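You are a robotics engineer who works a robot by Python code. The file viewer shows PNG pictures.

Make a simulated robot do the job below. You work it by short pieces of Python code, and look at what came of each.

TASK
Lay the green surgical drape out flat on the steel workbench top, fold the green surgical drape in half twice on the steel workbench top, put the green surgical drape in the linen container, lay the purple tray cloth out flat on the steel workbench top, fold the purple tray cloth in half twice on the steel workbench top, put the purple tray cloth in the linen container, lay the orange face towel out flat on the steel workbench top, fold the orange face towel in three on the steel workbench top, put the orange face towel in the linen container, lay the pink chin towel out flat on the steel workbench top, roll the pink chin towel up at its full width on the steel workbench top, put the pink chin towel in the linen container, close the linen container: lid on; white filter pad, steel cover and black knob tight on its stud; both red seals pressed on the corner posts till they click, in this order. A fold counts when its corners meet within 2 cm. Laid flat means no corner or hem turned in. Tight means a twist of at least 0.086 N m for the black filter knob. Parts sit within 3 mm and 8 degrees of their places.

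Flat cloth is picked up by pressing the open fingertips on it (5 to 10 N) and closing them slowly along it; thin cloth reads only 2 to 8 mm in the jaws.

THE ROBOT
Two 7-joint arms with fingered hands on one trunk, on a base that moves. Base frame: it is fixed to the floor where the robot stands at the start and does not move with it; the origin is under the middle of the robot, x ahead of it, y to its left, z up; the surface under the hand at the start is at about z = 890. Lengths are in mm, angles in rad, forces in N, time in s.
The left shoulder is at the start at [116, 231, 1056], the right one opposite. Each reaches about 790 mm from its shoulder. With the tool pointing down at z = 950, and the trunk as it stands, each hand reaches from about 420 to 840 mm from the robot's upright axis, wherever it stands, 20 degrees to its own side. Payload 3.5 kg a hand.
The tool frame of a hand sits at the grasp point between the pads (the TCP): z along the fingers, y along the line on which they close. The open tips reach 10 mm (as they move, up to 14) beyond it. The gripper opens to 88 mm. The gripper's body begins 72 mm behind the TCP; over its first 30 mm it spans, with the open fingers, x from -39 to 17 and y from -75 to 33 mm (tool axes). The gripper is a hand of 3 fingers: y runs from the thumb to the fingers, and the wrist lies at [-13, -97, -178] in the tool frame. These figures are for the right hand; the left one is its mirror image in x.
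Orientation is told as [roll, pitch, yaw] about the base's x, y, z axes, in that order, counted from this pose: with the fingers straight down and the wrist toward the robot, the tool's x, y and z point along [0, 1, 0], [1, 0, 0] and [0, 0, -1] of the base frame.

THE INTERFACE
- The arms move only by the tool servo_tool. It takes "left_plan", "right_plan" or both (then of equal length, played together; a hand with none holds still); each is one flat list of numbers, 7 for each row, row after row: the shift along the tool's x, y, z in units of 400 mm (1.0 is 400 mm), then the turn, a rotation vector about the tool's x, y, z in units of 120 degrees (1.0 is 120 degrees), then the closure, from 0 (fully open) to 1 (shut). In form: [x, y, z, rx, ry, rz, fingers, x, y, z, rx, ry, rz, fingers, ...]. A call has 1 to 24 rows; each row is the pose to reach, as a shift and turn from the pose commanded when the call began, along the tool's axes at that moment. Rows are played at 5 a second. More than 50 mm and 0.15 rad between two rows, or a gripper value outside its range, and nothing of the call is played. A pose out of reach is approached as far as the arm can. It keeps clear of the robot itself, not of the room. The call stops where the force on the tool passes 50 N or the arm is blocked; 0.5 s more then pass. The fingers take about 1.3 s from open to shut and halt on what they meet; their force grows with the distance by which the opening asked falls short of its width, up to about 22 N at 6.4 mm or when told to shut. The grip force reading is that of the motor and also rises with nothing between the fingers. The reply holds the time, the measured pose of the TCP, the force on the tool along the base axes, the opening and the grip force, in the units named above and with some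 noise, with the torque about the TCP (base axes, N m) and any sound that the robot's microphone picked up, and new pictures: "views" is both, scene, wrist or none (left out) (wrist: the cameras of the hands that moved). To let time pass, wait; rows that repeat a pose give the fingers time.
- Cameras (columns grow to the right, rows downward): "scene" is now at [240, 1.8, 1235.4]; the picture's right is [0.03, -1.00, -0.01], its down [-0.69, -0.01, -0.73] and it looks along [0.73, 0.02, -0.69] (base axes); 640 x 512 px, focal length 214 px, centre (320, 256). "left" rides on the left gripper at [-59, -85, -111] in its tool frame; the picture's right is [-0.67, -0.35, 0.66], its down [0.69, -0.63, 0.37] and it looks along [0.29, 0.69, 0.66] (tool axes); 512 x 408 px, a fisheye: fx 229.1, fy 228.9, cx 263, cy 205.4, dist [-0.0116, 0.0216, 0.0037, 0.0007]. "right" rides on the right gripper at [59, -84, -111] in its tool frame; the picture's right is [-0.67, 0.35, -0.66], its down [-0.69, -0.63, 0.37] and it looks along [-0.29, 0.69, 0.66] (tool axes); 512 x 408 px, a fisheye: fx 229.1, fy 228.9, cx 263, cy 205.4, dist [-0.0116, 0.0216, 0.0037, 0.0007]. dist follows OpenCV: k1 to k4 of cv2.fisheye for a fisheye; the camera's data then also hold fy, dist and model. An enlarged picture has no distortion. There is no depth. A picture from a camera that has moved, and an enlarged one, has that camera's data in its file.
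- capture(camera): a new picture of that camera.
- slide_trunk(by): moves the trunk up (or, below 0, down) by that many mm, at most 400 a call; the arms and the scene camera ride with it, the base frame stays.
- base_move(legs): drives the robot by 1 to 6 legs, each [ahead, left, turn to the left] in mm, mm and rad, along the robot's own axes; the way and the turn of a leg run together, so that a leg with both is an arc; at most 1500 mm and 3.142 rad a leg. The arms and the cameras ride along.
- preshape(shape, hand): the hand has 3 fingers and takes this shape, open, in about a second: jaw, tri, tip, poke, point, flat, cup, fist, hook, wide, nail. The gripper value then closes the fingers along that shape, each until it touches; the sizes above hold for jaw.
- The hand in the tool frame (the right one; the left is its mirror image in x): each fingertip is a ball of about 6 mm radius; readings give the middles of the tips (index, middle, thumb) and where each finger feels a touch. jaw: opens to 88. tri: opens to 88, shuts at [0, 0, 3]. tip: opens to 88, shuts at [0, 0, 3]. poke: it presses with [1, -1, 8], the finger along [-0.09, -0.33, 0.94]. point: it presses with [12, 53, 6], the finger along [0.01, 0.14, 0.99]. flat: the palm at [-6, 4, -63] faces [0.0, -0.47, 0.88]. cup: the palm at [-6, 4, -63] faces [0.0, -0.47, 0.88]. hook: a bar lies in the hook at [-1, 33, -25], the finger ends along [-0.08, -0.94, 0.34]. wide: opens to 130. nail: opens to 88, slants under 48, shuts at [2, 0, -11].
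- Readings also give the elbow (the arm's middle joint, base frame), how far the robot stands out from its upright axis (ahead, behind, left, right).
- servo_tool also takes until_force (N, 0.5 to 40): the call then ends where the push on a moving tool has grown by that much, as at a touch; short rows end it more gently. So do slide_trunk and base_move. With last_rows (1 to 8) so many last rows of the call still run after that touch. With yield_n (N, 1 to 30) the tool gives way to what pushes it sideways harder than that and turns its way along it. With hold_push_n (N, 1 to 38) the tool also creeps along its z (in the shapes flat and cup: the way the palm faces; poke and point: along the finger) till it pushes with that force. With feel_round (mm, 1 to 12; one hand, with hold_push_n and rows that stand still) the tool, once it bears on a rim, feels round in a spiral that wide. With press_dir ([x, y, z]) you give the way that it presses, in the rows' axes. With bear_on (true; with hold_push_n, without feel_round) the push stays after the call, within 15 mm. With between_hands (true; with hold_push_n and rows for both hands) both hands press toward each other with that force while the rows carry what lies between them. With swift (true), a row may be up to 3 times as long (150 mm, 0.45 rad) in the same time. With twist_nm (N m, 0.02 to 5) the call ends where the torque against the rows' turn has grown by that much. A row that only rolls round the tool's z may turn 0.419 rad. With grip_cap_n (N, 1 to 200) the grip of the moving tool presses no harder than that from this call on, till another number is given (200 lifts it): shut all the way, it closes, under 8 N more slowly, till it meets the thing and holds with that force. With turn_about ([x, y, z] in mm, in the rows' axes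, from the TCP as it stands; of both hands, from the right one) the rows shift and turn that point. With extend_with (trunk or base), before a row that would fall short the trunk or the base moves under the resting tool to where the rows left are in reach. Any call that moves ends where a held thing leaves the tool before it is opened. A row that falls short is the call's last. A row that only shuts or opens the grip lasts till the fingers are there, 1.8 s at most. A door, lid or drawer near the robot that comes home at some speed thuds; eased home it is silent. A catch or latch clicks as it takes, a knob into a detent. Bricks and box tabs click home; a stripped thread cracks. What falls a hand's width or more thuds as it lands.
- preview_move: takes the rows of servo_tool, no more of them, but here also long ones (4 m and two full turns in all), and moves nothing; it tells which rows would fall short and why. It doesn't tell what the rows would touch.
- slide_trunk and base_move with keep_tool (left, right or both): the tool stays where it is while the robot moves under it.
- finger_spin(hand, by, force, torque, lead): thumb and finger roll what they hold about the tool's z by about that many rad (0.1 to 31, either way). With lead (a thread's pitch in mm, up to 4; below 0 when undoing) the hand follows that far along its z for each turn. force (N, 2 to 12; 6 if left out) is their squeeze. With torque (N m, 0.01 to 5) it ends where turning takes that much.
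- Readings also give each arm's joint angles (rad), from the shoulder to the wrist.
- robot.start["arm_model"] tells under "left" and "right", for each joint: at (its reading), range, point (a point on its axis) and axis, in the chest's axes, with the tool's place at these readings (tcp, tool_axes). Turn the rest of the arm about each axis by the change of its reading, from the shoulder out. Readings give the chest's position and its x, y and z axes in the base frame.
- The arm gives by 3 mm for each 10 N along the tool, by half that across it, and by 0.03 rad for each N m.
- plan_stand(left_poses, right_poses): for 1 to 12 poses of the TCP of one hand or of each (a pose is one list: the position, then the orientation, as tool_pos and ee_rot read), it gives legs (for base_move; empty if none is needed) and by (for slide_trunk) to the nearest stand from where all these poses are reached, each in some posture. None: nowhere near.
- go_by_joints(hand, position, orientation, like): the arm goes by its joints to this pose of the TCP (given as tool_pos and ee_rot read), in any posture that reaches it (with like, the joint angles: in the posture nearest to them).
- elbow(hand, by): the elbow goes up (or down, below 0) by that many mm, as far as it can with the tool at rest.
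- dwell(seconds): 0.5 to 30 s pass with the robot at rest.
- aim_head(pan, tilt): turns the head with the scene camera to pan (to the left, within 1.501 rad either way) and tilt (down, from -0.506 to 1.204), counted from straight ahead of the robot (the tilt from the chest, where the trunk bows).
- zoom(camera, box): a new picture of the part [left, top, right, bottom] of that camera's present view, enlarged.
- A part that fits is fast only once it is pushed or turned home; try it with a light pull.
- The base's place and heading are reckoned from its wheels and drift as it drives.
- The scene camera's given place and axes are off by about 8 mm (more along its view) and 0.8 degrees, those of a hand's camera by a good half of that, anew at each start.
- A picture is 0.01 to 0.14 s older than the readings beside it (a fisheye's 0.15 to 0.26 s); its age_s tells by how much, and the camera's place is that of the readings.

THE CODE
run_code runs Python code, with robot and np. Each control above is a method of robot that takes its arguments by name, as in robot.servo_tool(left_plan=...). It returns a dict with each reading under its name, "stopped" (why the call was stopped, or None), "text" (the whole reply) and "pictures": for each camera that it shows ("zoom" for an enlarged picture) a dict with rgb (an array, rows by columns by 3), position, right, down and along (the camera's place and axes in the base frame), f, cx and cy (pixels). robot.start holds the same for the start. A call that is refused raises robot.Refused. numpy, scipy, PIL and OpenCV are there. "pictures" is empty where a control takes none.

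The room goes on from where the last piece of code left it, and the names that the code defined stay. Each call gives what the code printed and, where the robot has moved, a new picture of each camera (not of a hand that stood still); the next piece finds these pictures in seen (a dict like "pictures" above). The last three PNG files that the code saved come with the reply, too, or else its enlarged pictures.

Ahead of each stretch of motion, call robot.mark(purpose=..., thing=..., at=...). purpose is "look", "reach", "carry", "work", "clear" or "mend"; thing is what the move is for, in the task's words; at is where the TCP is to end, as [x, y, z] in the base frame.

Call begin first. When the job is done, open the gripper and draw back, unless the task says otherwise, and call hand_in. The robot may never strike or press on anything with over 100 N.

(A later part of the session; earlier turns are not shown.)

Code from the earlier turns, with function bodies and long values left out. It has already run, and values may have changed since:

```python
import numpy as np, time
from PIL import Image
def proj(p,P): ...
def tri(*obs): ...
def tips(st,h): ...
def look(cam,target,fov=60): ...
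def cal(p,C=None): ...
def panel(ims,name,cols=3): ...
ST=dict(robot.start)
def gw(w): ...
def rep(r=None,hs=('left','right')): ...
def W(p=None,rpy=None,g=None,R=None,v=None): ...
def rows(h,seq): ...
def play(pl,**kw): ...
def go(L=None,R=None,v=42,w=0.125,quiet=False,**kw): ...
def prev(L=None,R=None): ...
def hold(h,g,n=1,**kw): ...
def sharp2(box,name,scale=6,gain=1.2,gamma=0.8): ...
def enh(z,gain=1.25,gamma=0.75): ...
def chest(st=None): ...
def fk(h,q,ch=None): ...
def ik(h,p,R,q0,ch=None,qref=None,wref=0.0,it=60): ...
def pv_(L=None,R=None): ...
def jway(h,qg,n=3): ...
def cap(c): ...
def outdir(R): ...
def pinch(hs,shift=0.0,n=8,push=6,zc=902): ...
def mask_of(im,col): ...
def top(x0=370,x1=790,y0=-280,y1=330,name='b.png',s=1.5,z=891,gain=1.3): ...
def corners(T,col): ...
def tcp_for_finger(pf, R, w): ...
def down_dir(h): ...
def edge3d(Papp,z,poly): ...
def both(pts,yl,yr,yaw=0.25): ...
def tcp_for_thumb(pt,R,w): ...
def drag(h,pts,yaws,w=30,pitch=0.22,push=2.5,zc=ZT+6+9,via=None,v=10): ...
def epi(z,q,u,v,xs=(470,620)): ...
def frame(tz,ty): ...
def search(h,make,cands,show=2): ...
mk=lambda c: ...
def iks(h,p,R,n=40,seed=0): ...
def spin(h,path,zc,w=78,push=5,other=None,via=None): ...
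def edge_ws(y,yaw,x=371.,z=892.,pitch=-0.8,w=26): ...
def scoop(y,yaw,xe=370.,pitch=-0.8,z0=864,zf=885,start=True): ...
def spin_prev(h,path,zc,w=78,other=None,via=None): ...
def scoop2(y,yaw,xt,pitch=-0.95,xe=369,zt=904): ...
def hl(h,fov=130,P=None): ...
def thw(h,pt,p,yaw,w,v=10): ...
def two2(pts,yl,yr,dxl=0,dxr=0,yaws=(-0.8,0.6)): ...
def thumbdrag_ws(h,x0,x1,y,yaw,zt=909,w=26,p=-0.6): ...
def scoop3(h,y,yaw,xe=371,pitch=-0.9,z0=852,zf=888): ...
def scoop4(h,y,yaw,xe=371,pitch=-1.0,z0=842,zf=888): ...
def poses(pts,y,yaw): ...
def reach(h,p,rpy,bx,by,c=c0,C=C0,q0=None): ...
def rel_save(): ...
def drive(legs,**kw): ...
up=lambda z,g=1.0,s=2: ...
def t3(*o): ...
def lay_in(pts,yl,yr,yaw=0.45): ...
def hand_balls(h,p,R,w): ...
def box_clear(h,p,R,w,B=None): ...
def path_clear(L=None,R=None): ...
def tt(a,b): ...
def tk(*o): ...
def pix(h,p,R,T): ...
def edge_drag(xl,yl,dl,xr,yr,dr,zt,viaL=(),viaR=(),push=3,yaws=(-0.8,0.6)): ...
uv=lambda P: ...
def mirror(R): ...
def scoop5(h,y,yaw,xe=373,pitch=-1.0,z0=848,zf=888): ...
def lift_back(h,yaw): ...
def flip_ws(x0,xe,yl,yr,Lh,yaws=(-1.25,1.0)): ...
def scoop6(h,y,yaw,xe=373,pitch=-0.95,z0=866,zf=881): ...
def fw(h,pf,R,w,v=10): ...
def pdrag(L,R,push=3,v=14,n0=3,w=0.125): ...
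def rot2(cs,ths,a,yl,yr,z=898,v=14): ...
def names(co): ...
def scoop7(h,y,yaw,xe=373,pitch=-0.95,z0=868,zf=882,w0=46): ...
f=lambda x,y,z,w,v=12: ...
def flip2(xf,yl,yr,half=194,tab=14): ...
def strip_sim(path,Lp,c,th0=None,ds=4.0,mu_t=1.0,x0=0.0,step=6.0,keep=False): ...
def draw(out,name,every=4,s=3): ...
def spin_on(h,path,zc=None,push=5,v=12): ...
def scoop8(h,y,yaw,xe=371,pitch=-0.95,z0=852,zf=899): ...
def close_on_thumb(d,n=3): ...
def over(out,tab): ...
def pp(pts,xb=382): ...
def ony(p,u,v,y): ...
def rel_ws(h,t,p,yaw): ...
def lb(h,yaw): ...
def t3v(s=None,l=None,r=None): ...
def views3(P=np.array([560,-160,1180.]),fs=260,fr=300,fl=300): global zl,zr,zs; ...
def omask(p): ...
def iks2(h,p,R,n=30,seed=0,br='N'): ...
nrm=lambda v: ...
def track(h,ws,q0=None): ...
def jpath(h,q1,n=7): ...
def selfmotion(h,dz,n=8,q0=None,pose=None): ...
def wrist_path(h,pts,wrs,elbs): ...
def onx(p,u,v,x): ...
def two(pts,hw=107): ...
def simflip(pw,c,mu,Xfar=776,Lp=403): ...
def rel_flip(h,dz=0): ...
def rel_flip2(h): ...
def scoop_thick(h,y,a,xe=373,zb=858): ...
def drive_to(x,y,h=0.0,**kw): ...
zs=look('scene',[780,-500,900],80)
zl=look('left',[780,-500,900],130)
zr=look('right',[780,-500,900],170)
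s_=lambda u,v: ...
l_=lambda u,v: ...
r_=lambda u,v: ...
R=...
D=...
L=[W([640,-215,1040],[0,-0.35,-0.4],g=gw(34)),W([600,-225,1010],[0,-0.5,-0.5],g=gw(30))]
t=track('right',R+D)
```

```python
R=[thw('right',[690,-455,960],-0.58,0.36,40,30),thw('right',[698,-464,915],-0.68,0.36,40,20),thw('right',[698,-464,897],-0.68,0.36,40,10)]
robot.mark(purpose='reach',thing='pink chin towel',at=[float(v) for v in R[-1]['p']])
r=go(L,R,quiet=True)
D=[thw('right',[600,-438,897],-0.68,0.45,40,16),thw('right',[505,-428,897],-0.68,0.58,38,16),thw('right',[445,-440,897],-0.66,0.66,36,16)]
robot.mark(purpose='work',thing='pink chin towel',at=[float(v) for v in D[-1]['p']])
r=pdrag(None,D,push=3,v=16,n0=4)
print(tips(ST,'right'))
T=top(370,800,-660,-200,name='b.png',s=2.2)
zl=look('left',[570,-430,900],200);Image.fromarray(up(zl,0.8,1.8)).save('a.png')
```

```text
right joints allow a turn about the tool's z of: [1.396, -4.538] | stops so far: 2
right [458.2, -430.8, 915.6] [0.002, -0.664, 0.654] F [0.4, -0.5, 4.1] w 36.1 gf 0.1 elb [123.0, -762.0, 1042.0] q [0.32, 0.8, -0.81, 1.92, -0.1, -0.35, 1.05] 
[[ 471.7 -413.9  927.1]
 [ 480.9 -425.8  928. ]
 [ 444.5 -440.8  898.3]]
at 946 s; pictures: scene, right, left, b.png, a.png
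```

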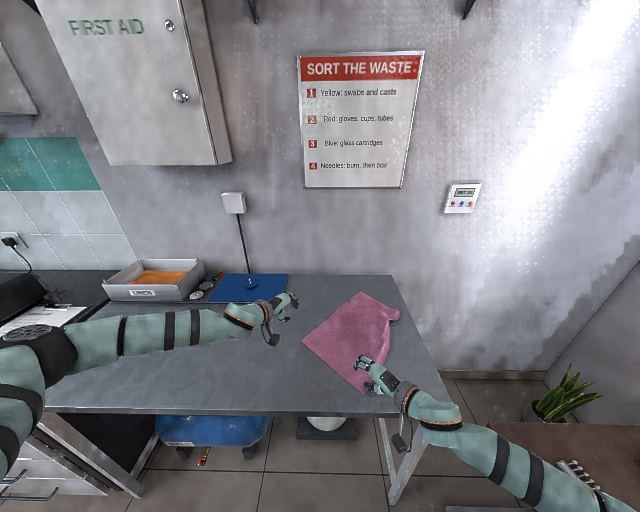

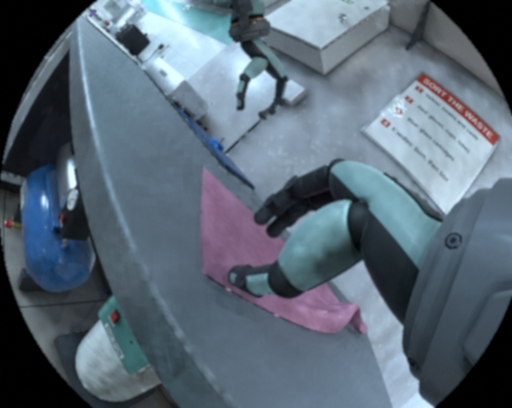

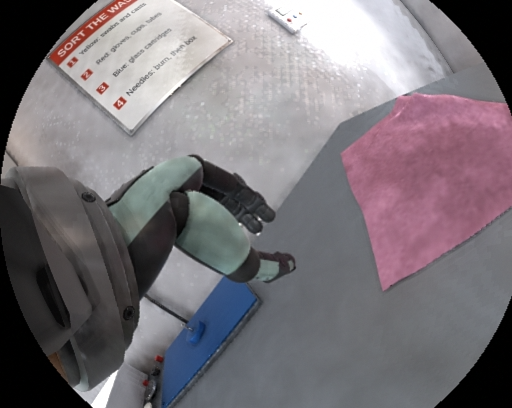

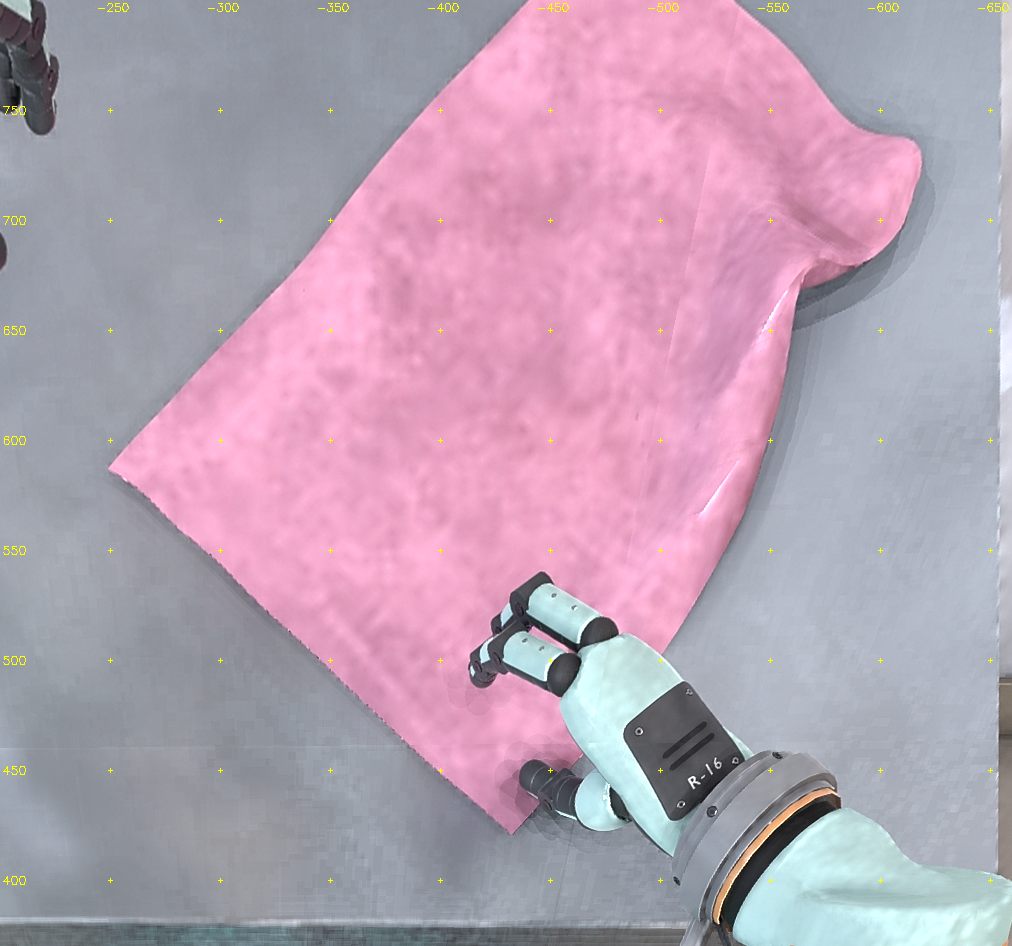

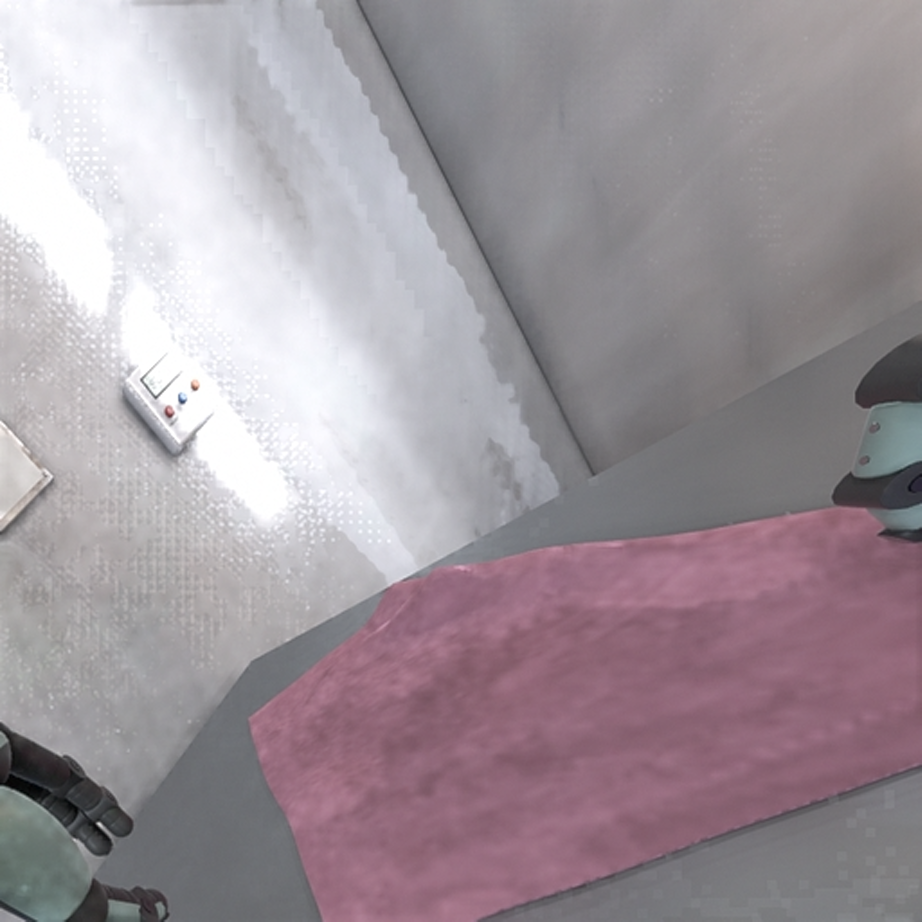

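```python
T=top(400,900,-670,-230,name='b.png',s=2);corners(T,'pink')
zs=look('scene',[690,-570,900],60);zr=look('right',[660,-570,900],90)
panel([up(zs,0.9,1.5),up(zr,0.7,1.8)],'a.png',2)
```

```text
{'NL': [586.0, -250.0], 'NR': [425.0, -438.0], 'FL': [829.0, -470.0], 'FR': [735.0, -615.0]} area 73798
at 946 s; pictures: b.png, a.png
```

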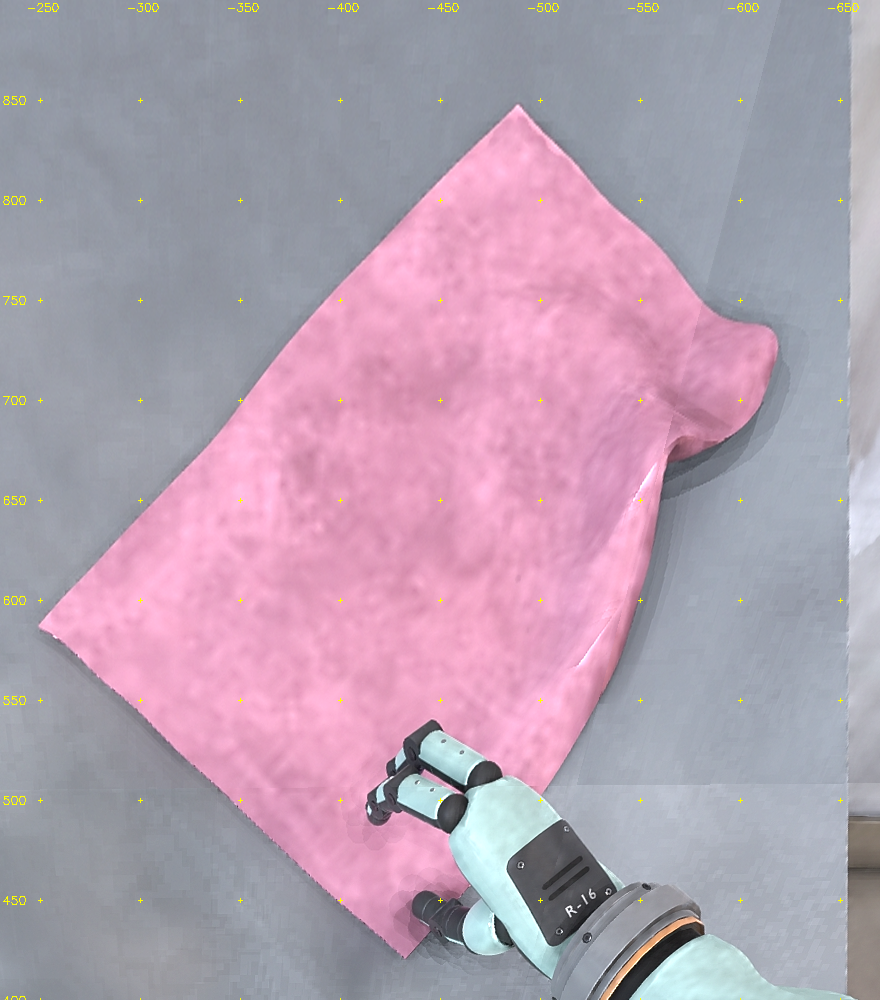

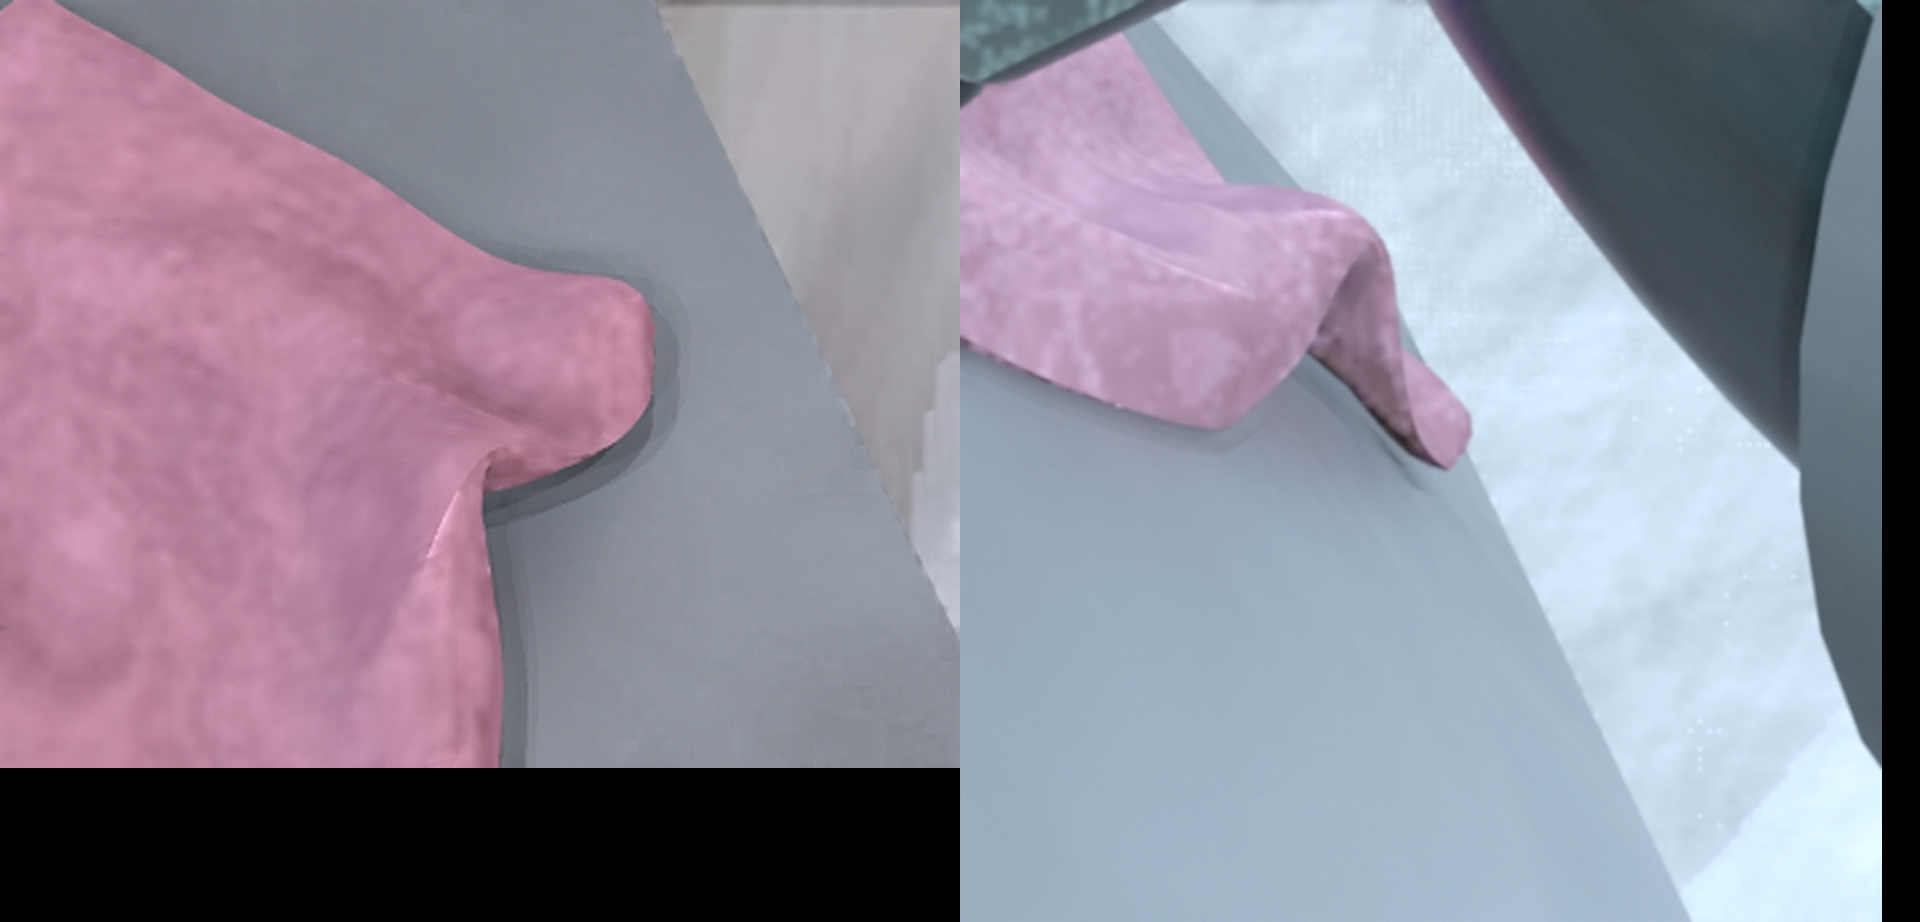

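```python
L=[thw('left',[600,-275,950],-0.6,-0.8,28,30),thw('left',[603,-292,914],-0.6,-0.85,26,20),thw('left',[603,-292,897.5],-0.6,-0.85,26,10)]
pr=np.array([444.5,-440.8]);pl_=np.array([603,-292.]);d0=pl_-pr;n0=np.linalg.norm(d0)-1;a0=np.arctan2(d0[1],d0[0]);a1=np.arctan2(216,17.4)
DL=[];DR=[]
for t in(0.25,0.5,0.75,1):
    c=pr+t*np.array([-12,-3]);a=a0+t*(a1-a0);q=c+n0*np.array([np.cos(a),np.sin(a)])
    DL.append(thw('left',[*q,897.5],-0.6,-0.85+0.45*t,26,12));DR.append(thw('right',[*c,897.5],-0.66,0.66+0.25*t,36,12))
print(pv_(L+DL,[W()]*3+DR))
robot.mark(purpose='reach',thing='pink chin towel',at=[float(v) for v in L[-1]['p']])
r=go(L,None,quiet=True)
robot.mark(purpose='work',thing='pink chin towel',at=[float(v) for v in DL[-1]['p']])
r=pdrag(DL,DR,push=3,v=12,n0=4)
print(tips(ST,'left')[2],tips(ST,'right')[2])
T=top(370,850,-560,-130,name='b.png',s=2);corners(T,'pink')
```

```text
(True, 22, 'every row is in reach')
left joints allow a turn about the tool's z of: [5.061, -1.396] | right joints allow a turn about the tool's z of: [1.745, -4.189] | stops so far: 2
left [462.2, -233.9, 911.0] [0.006, -0.601, -0.406] F [0.2, 0.4, 2.0] w 26.9 gf 0.0 elb [147.0, 87.0, 1032.0] q [0.39, 0.74, -0.93, 1.98, -0.18, -0.83, 1.43] 
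right [442.1, -430.8, 914.6] [0.004, -0.65, 0.908] F [0.6, 0.0, 2.6] w 37.5 gf 0.0 elb [160.0, -788.0, 1090.0] q [0.49, 0.96, -1.0, 1.86, -0.06, -0.03, 0.99] 
[ 448.8 -227.9  898.4] [ 431.  -444.6  897.9]
{'NL': [415.0, -207.0], 'NR': [408.0, -452.0], 'FL': [770.0, -260.0], 'FR': [733.0, -453.0]} area 76883
at 952 s; pictures: scene, right, left, b.png
```

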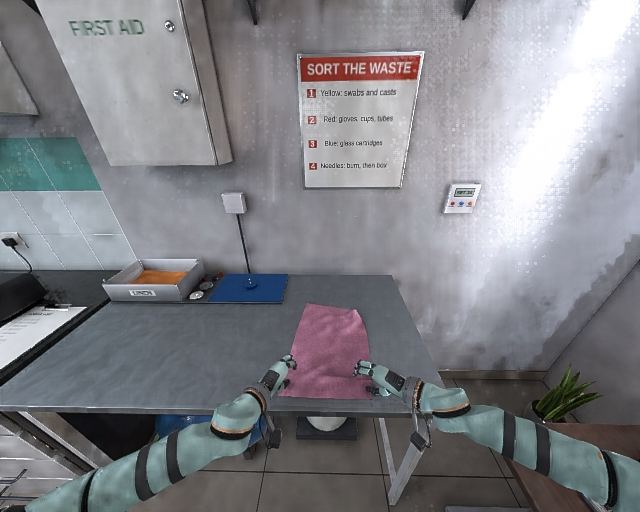

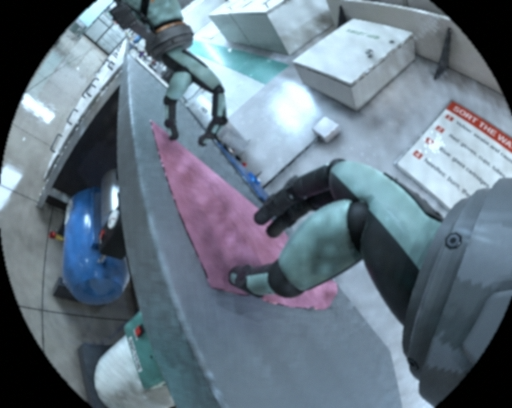

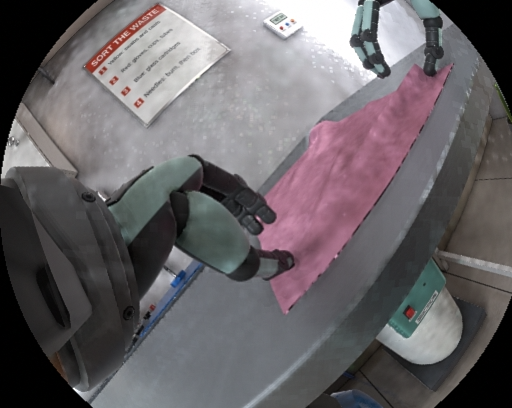

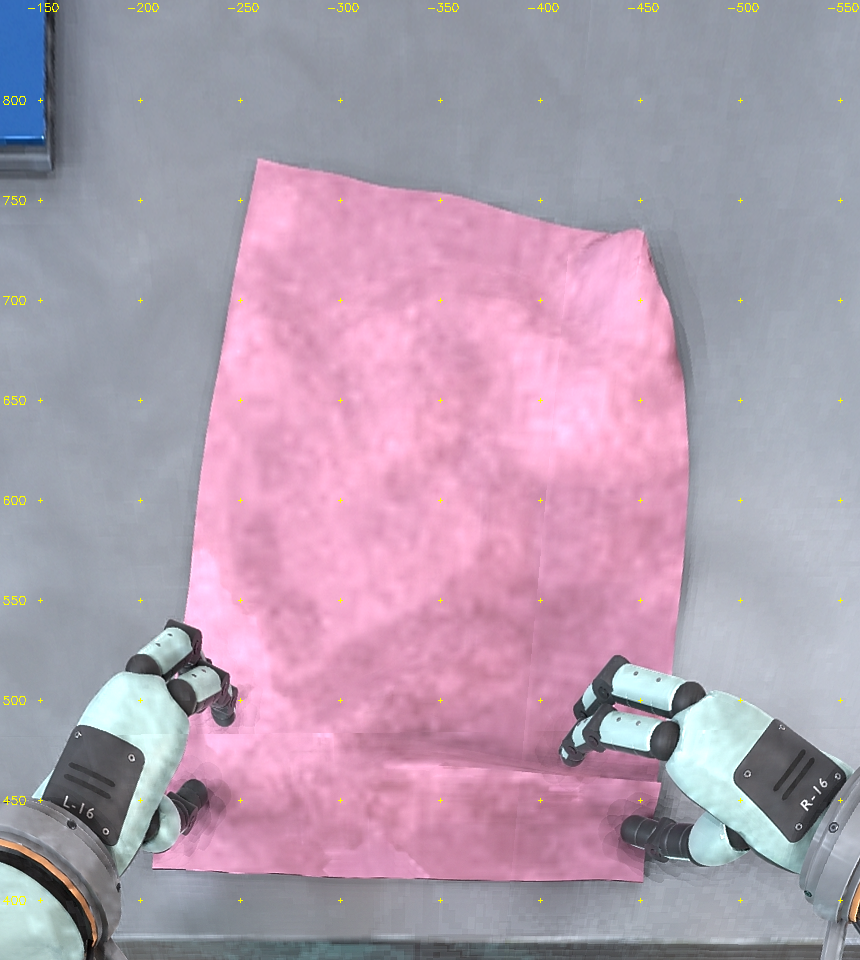

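```python
zs=look('scene',[715,-450,900],40);zr=look('right',[700,-460,900],70);zl=look('left',[715,-450,900],60);z4=look('left',[470,-440,895],70)
panel([up(zs,0.9,1.3),up(zr,0.7,1.3),up(zl,0.7,1.3),up(z4,0.7,1.3)],'a.png',2)
```

```text
at 952 s; pictures: a.png
```

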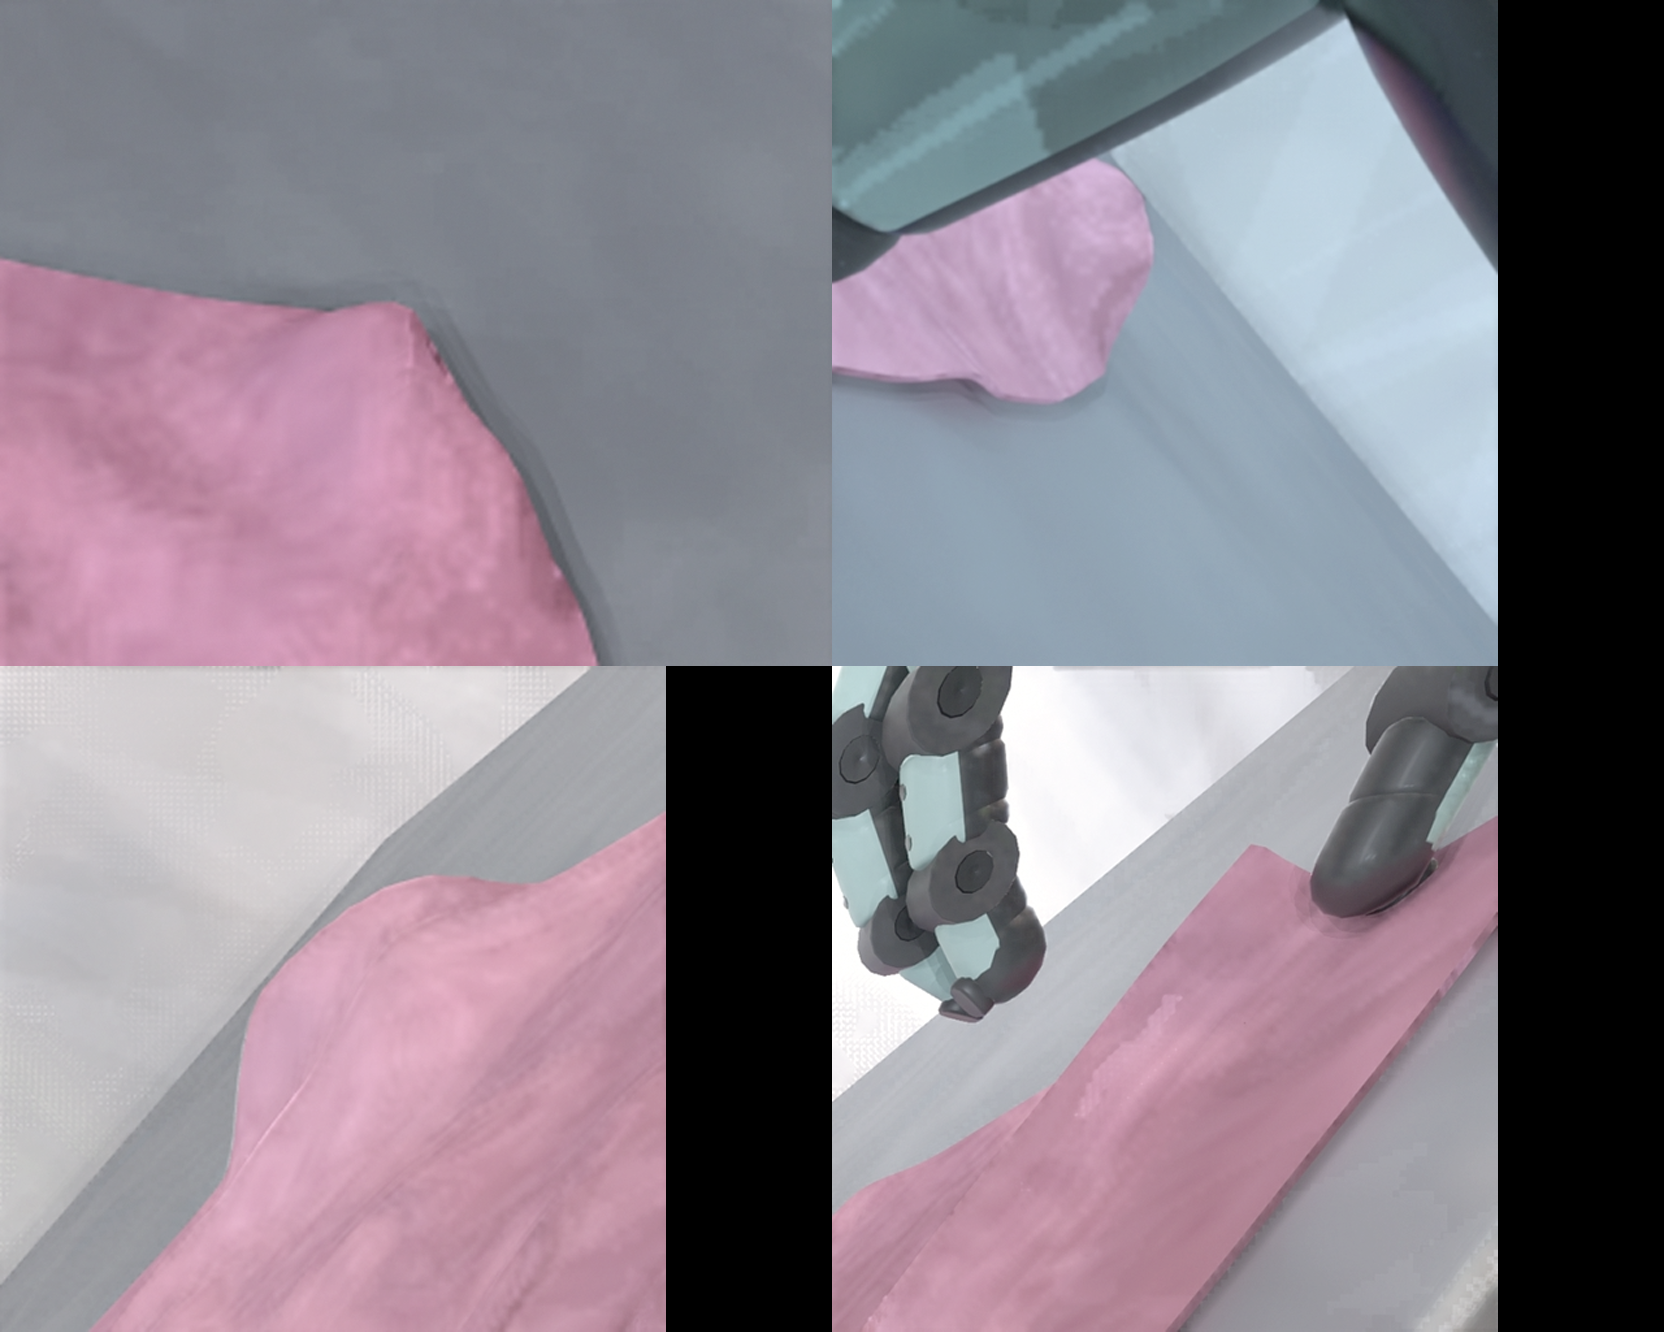

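```python
t=tips(ST,'right')[2]
R=[thw('right',t+[4,2,14],-0.64,0.8,32,14),thw('right',[446,-434,909],-0.6,0.62,28,14),thw('right',[446,-432,897],-0.6,0.6,26,8)]
robot.mark(purpose='work',thing='pink chin towel',at=[405,-424,911])
r=go(None,R,quiet=True)
tl=tips(ST,'left')[2]
r=pdrag([thw('left',[tl[0]-58,tl[1],897.5],-0.6,-0.5,26,10)],[thw('right',[446-52,-432,897.5],-0.6,0.6,26,10)],push=3,v=10,n0=4)
print(tips(ST,'left')[2],tips(ST,'right')[2])
T=top(330,800,-560,-130,name='b.png',s=2);corners(T,'pink')
a=look('scene',[360,-207,885],40);b=look('left',[360,-207,885],70);c=look('scene',[360,-452,885],40);d=look('right',[360,-452,885],70)
panel([up(a,1,1),up(b,0.8,1),up(c,1,1),up(d,0.8,1)],'a.png',2)
```

```text
left joints allow a turn about the tool's z of: [3.665, -1.396] | right joints allow a turn about the tool's z of: [1.222, -3.84] | stops so far: 2
left [404.0, -234.6, 911.2] [-0.002, -0.598, -0.498] F [0.3, -0.2, 3.2] w 25.8 gf 0.0 elb [113.0, 113.0, 1040.0] q [0.28, 0.82, -0.95, 2.13, -0.24, -0.78, 1.4] 
right [408.4, -422.5, 913.1] [0.001, -0.604, 0.599] F [0.8, 0.4, 4.2] w 25.8 gf 0.0 elb [94.0, -766.0, 1027.0] q [0.2, 0.79, -0.82, 2.09, -0.09, -0.56, 1.07] 
[ 391.8 -226.7  897.2] [ 396.3 -430.1  899.5]
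{'NL': [356.0, -207.0], 'NR': [339.0, -444.0], 'FL': [712.0, -251.0], 'FR': [683.0, -444.0]} area 77790
at 957 s; pictures: scene, right, left, b.png, a.png
```

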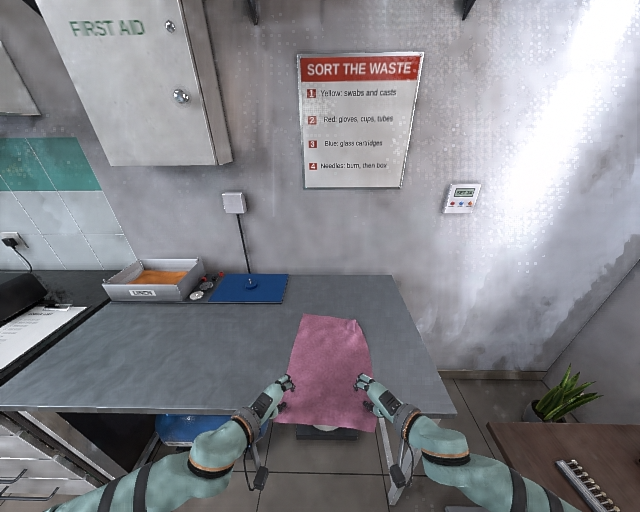

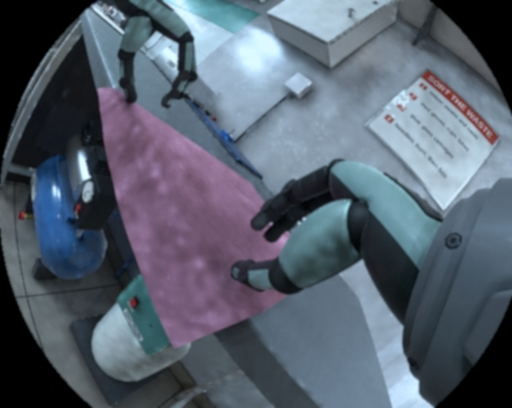

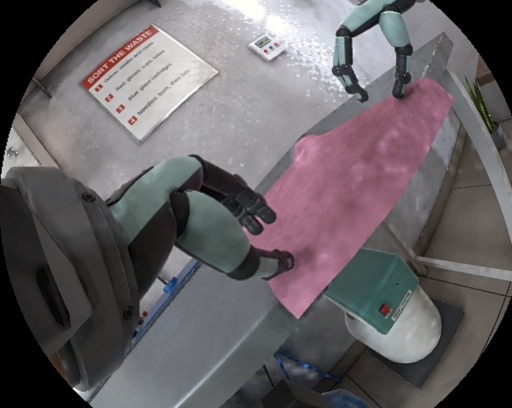

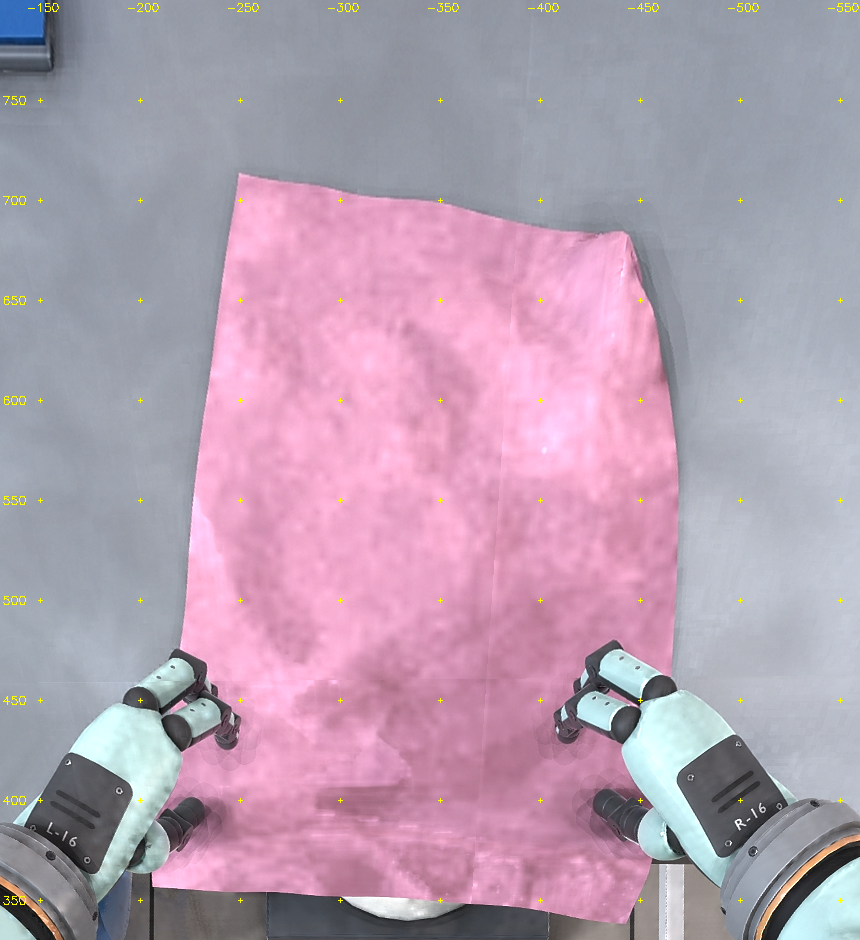

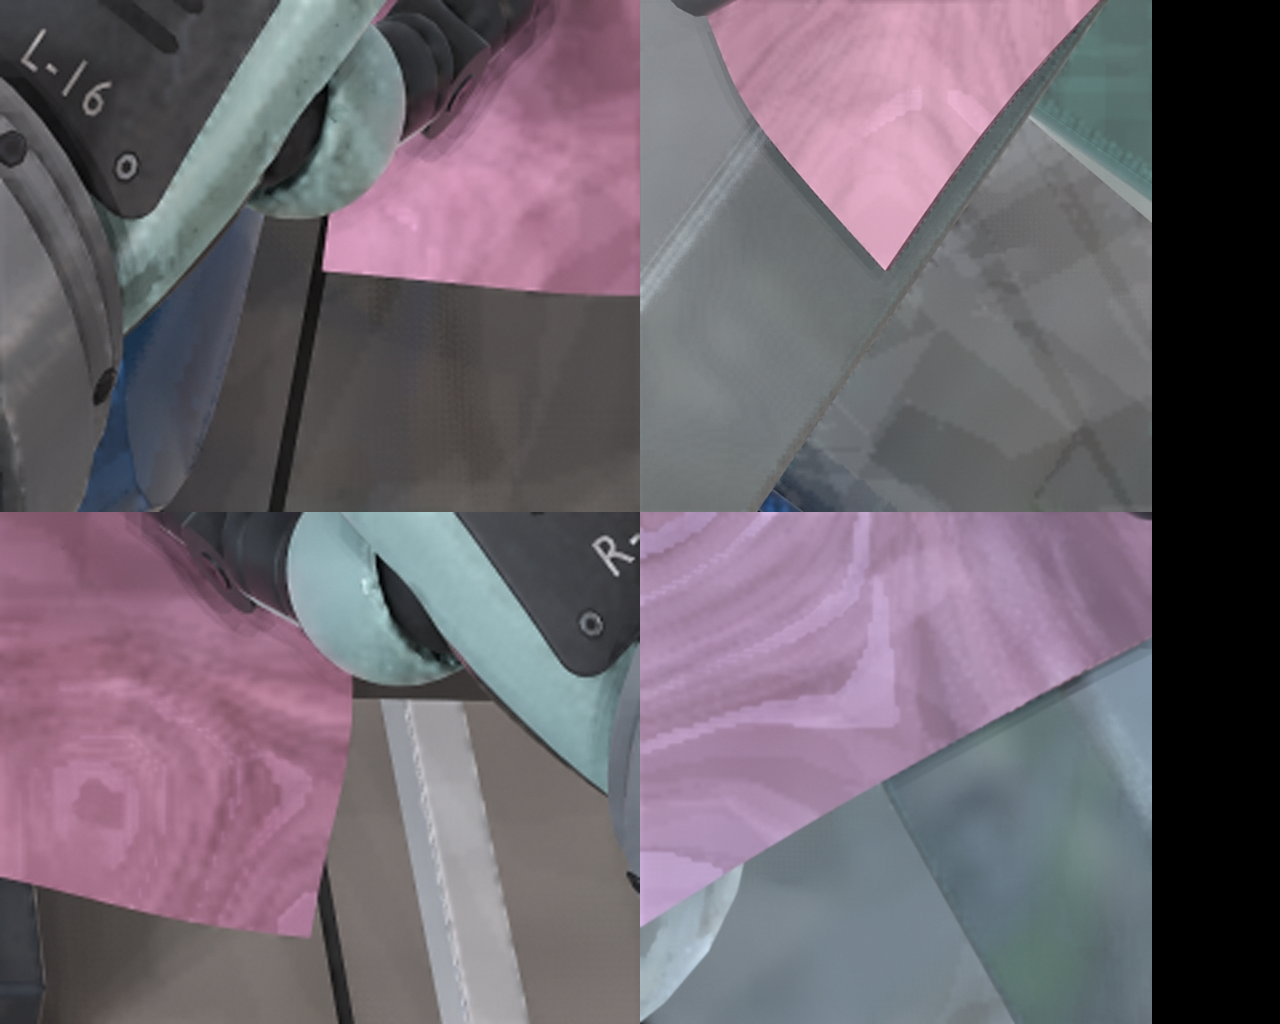

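```python
print(tri((cal(a),323,270),(cal(b),885-640,270)))
d=look('right',[350,-447,862],90);Image.fromarray(up(d,0.8,1)).save('a.png')
print(proj(cal(d),[350,-447,862]))
```

```text
(array([ 360.6, -204.3,  881.8]), [0.2, 0.2])
[303.4 200. ]
at 957 s; pictures: a.png
```

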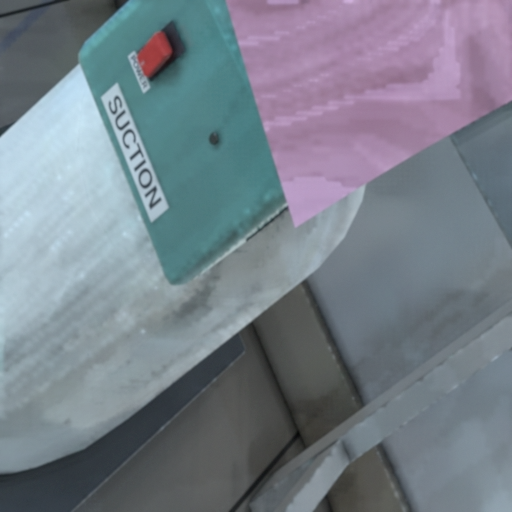

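```python
print(tri((cal(c),310,937-512),(cal(d),295,227)))
from scipy.optimize import minimize
def droop(l,c,ds=2.0):
    # strip lying on the table (x>0), overhanging l
    N=int((l+70)/ds);B=c**3
    def E(th):
        X=70-np.r_[0,np.cumsum(ds*np.cos(th))];Z=np.r_[0,np.cumsum(ds*np.sin(th))];i=int(70/ds)
        pen=np.minimum(Z[:i+1],0);return 0.5*B/ds*(np.diff(np.r_[0,th])**2).sum()+ds*Z.sum()+200*(pen**2).sum()
    th=minimize(E,np.r_[np.zeros(int(70/ds)),-np.linspace(0,0.8,N-int(70/ds))],method='L-BFGS-B',options=dict(maxiter=3000,maxfun=200000)).x
    return (70-np.sum(ds*np.cos(th))).round(1),np.sum(ds*np.sin(th)).round(1)
for c_ in(13,16,19,22): print(c_,[(l,droop(l,c_)) for l in(24,44)])
```

```text
(array([ 350.9, -449.2,  857.9]), [0.1, 0.1])
13 [(24, (np.float64(-13.6), np.float64(-19.3))), (44, (np.float64(-6.8), np.float64(-42.7)))]
16 [(24, (np.float64(-18.2), np.float64(-15.3))), (44, (np.float64(-11.3), np.float64(-41.5)))]
19 [(24, (np.float64(-21.1), np.float64(-11.3))), (44, (np.float64(-16.6), np.float64(-39.7)))]
22 [(24, (np.float64(-22.6), np.float64(-8.1))), (44, (np.float64(-22.3), np.float64(-37.0)))]
at 957 s; pictures: none, as the robot has not moved
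```

```python
YL,YR=-221,-434
L=lb('left',-0.55)+scoop8('left',YL,-0.55,xe=371,zf=898)
R=lb('right',0.55)+[thw('right',[322,YR-7,885],-0.85,0.55,60,30),thw('right',[328,YR-6,842],-0.95,0.55,76,20),thw('right',[364,YR,840],-0.95,0.55,78,12),thw('right',[361,YR,872],-0.95,0.55,44,12),thw('right',[357,YR,897],-0.95,0.55,24,12)]
L[1]=thw('left',[352,-218,922],-0.8,-0.55,44,28);R[1]=thw('right',[348,-440,922],-0.8,0.55,44,28)
print(pv_(L,R))
robot.mark(purpose='reach',thing='pink chin towel',at=[float(v) for v in R[-1]['p']])
r=go(L,R)
print(tips(ST,'left'),tips(ST,'right'))
zl=hl('left',110);zr=hl('right',110);zs=look('scene',[380,-330,900],140)
panel([up(zl,0.8,1.2),up(zr,0.8,1.2),up(zs,0.9,1.2)],'a.png',2)
```

```text
(True, 15, 'every row is in reach')
left joints allow a turn about the tool's z of: [4.363, -1.047] | right joints allow a turn about the tool's z of: [0.698, -4.189] | stops so far: 2
left [379.7, -224.4, 913.7] [-0.001, -0.948, -0.552] F [-0.4, 0.1, 0.1] w 23.1 gf 0.0 elb [-2.0, 70.0, 995.0] q [-0.12, 0.61, -0.65, 2.0, -1.74, -0.25, 2.24] 
right [363.0, -428.9, 911.6] [-0.001, -0.952, 0.552] F [0.2, 0.4, 0.5] w 23.5 gf 0.1 elb [-59.0, -666.0, 976.0] q [-0.3, 0.38, -0.44, 2.0, -0.79, 0.14, 0.91] 
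[[ 388.8 -236.4  925.9]
 [ 395.2 -223.3  925.4]
 [ 372.9 -219.4  896.6]] [[ 371.7 -417.4  924. ]
 [ 378.3 -429.8  924.6]
 [ 356.2 -434.3  894.8]]
at 961 s; pictures: scene, right, left, a.png
```

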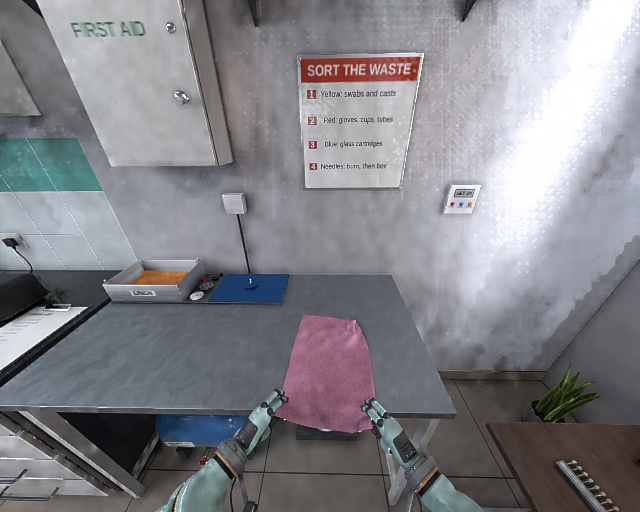

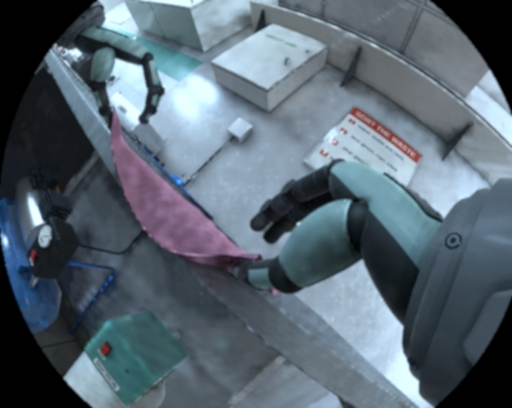

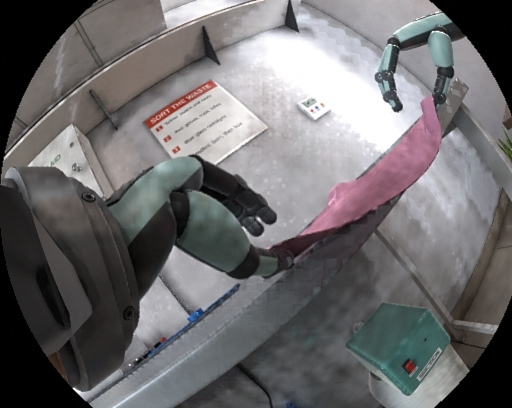

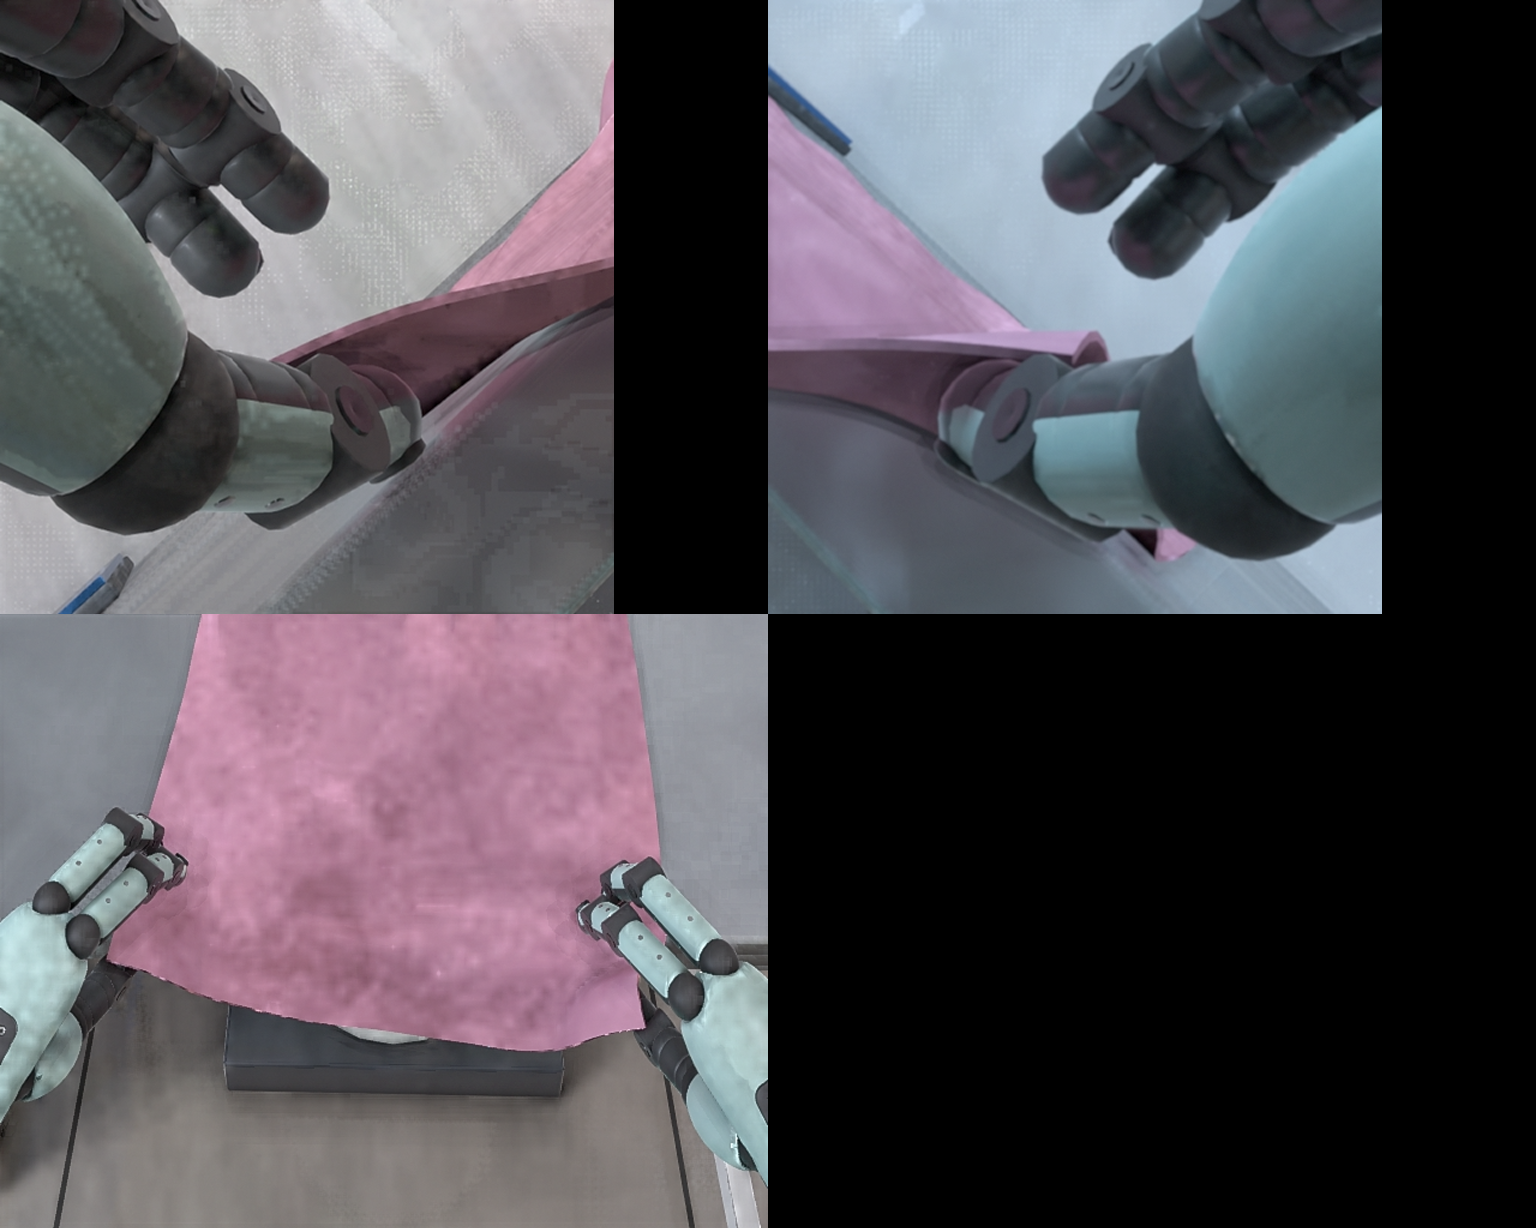

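```python
r=close_on_thumb({'left':([372,YL,898],-0.95,-0.55),'right':([357,YR,897],-0.95,0.55)},n=4)
zl=hl('left',80);zr=hl('right',80);zs=look('scene',[380,-330,900],140)
panel([up(zl,0.8,1.2),up(zr,0.8,1.2),up(zs,0.9,1.2)],'a.png',2)
print(tips(ST,'left'),tips(ST,'right'))
```

```text
left joints allow a turn about the tool's z of: [4.189, -1.047] | right joints allow a turn about the tool's z of: [0.698, -4.189] | stops so far: 2
left [373.8, -221.6, 905.7] [-0.001, -0.948, -0.552] F [0.1, -1.1, 1.2] w 0.1 gf 13.5 elb [2.0, 82.0, 1001.0] q [-0.11, 0.66, -0.7, 1.98, -1.78, -0.33, 2.35] 
right [357.6, -432.2, 903.9] [-0.001, -0.952, 0.552] F [-1.4, -0.2, -0.5] w 0.0 gf 13.0 elb [-68.0, -659.0, 978.0] q [-0.33, 0.36, -0.42, 1.98, -0.8, 0.19, 0.87] 
[[ 374.5 -230.2  906. ]
 [ 384.  -217.   904.9]
 [ 372.1 -221.3  897.3]] [[ 358.6 -425.5  903.5]
 [ 367.  -436.9  904.5]
 [ 358.  -433.4  897.5]]
at 964 s; pictures: scene, right, left, a.png
```

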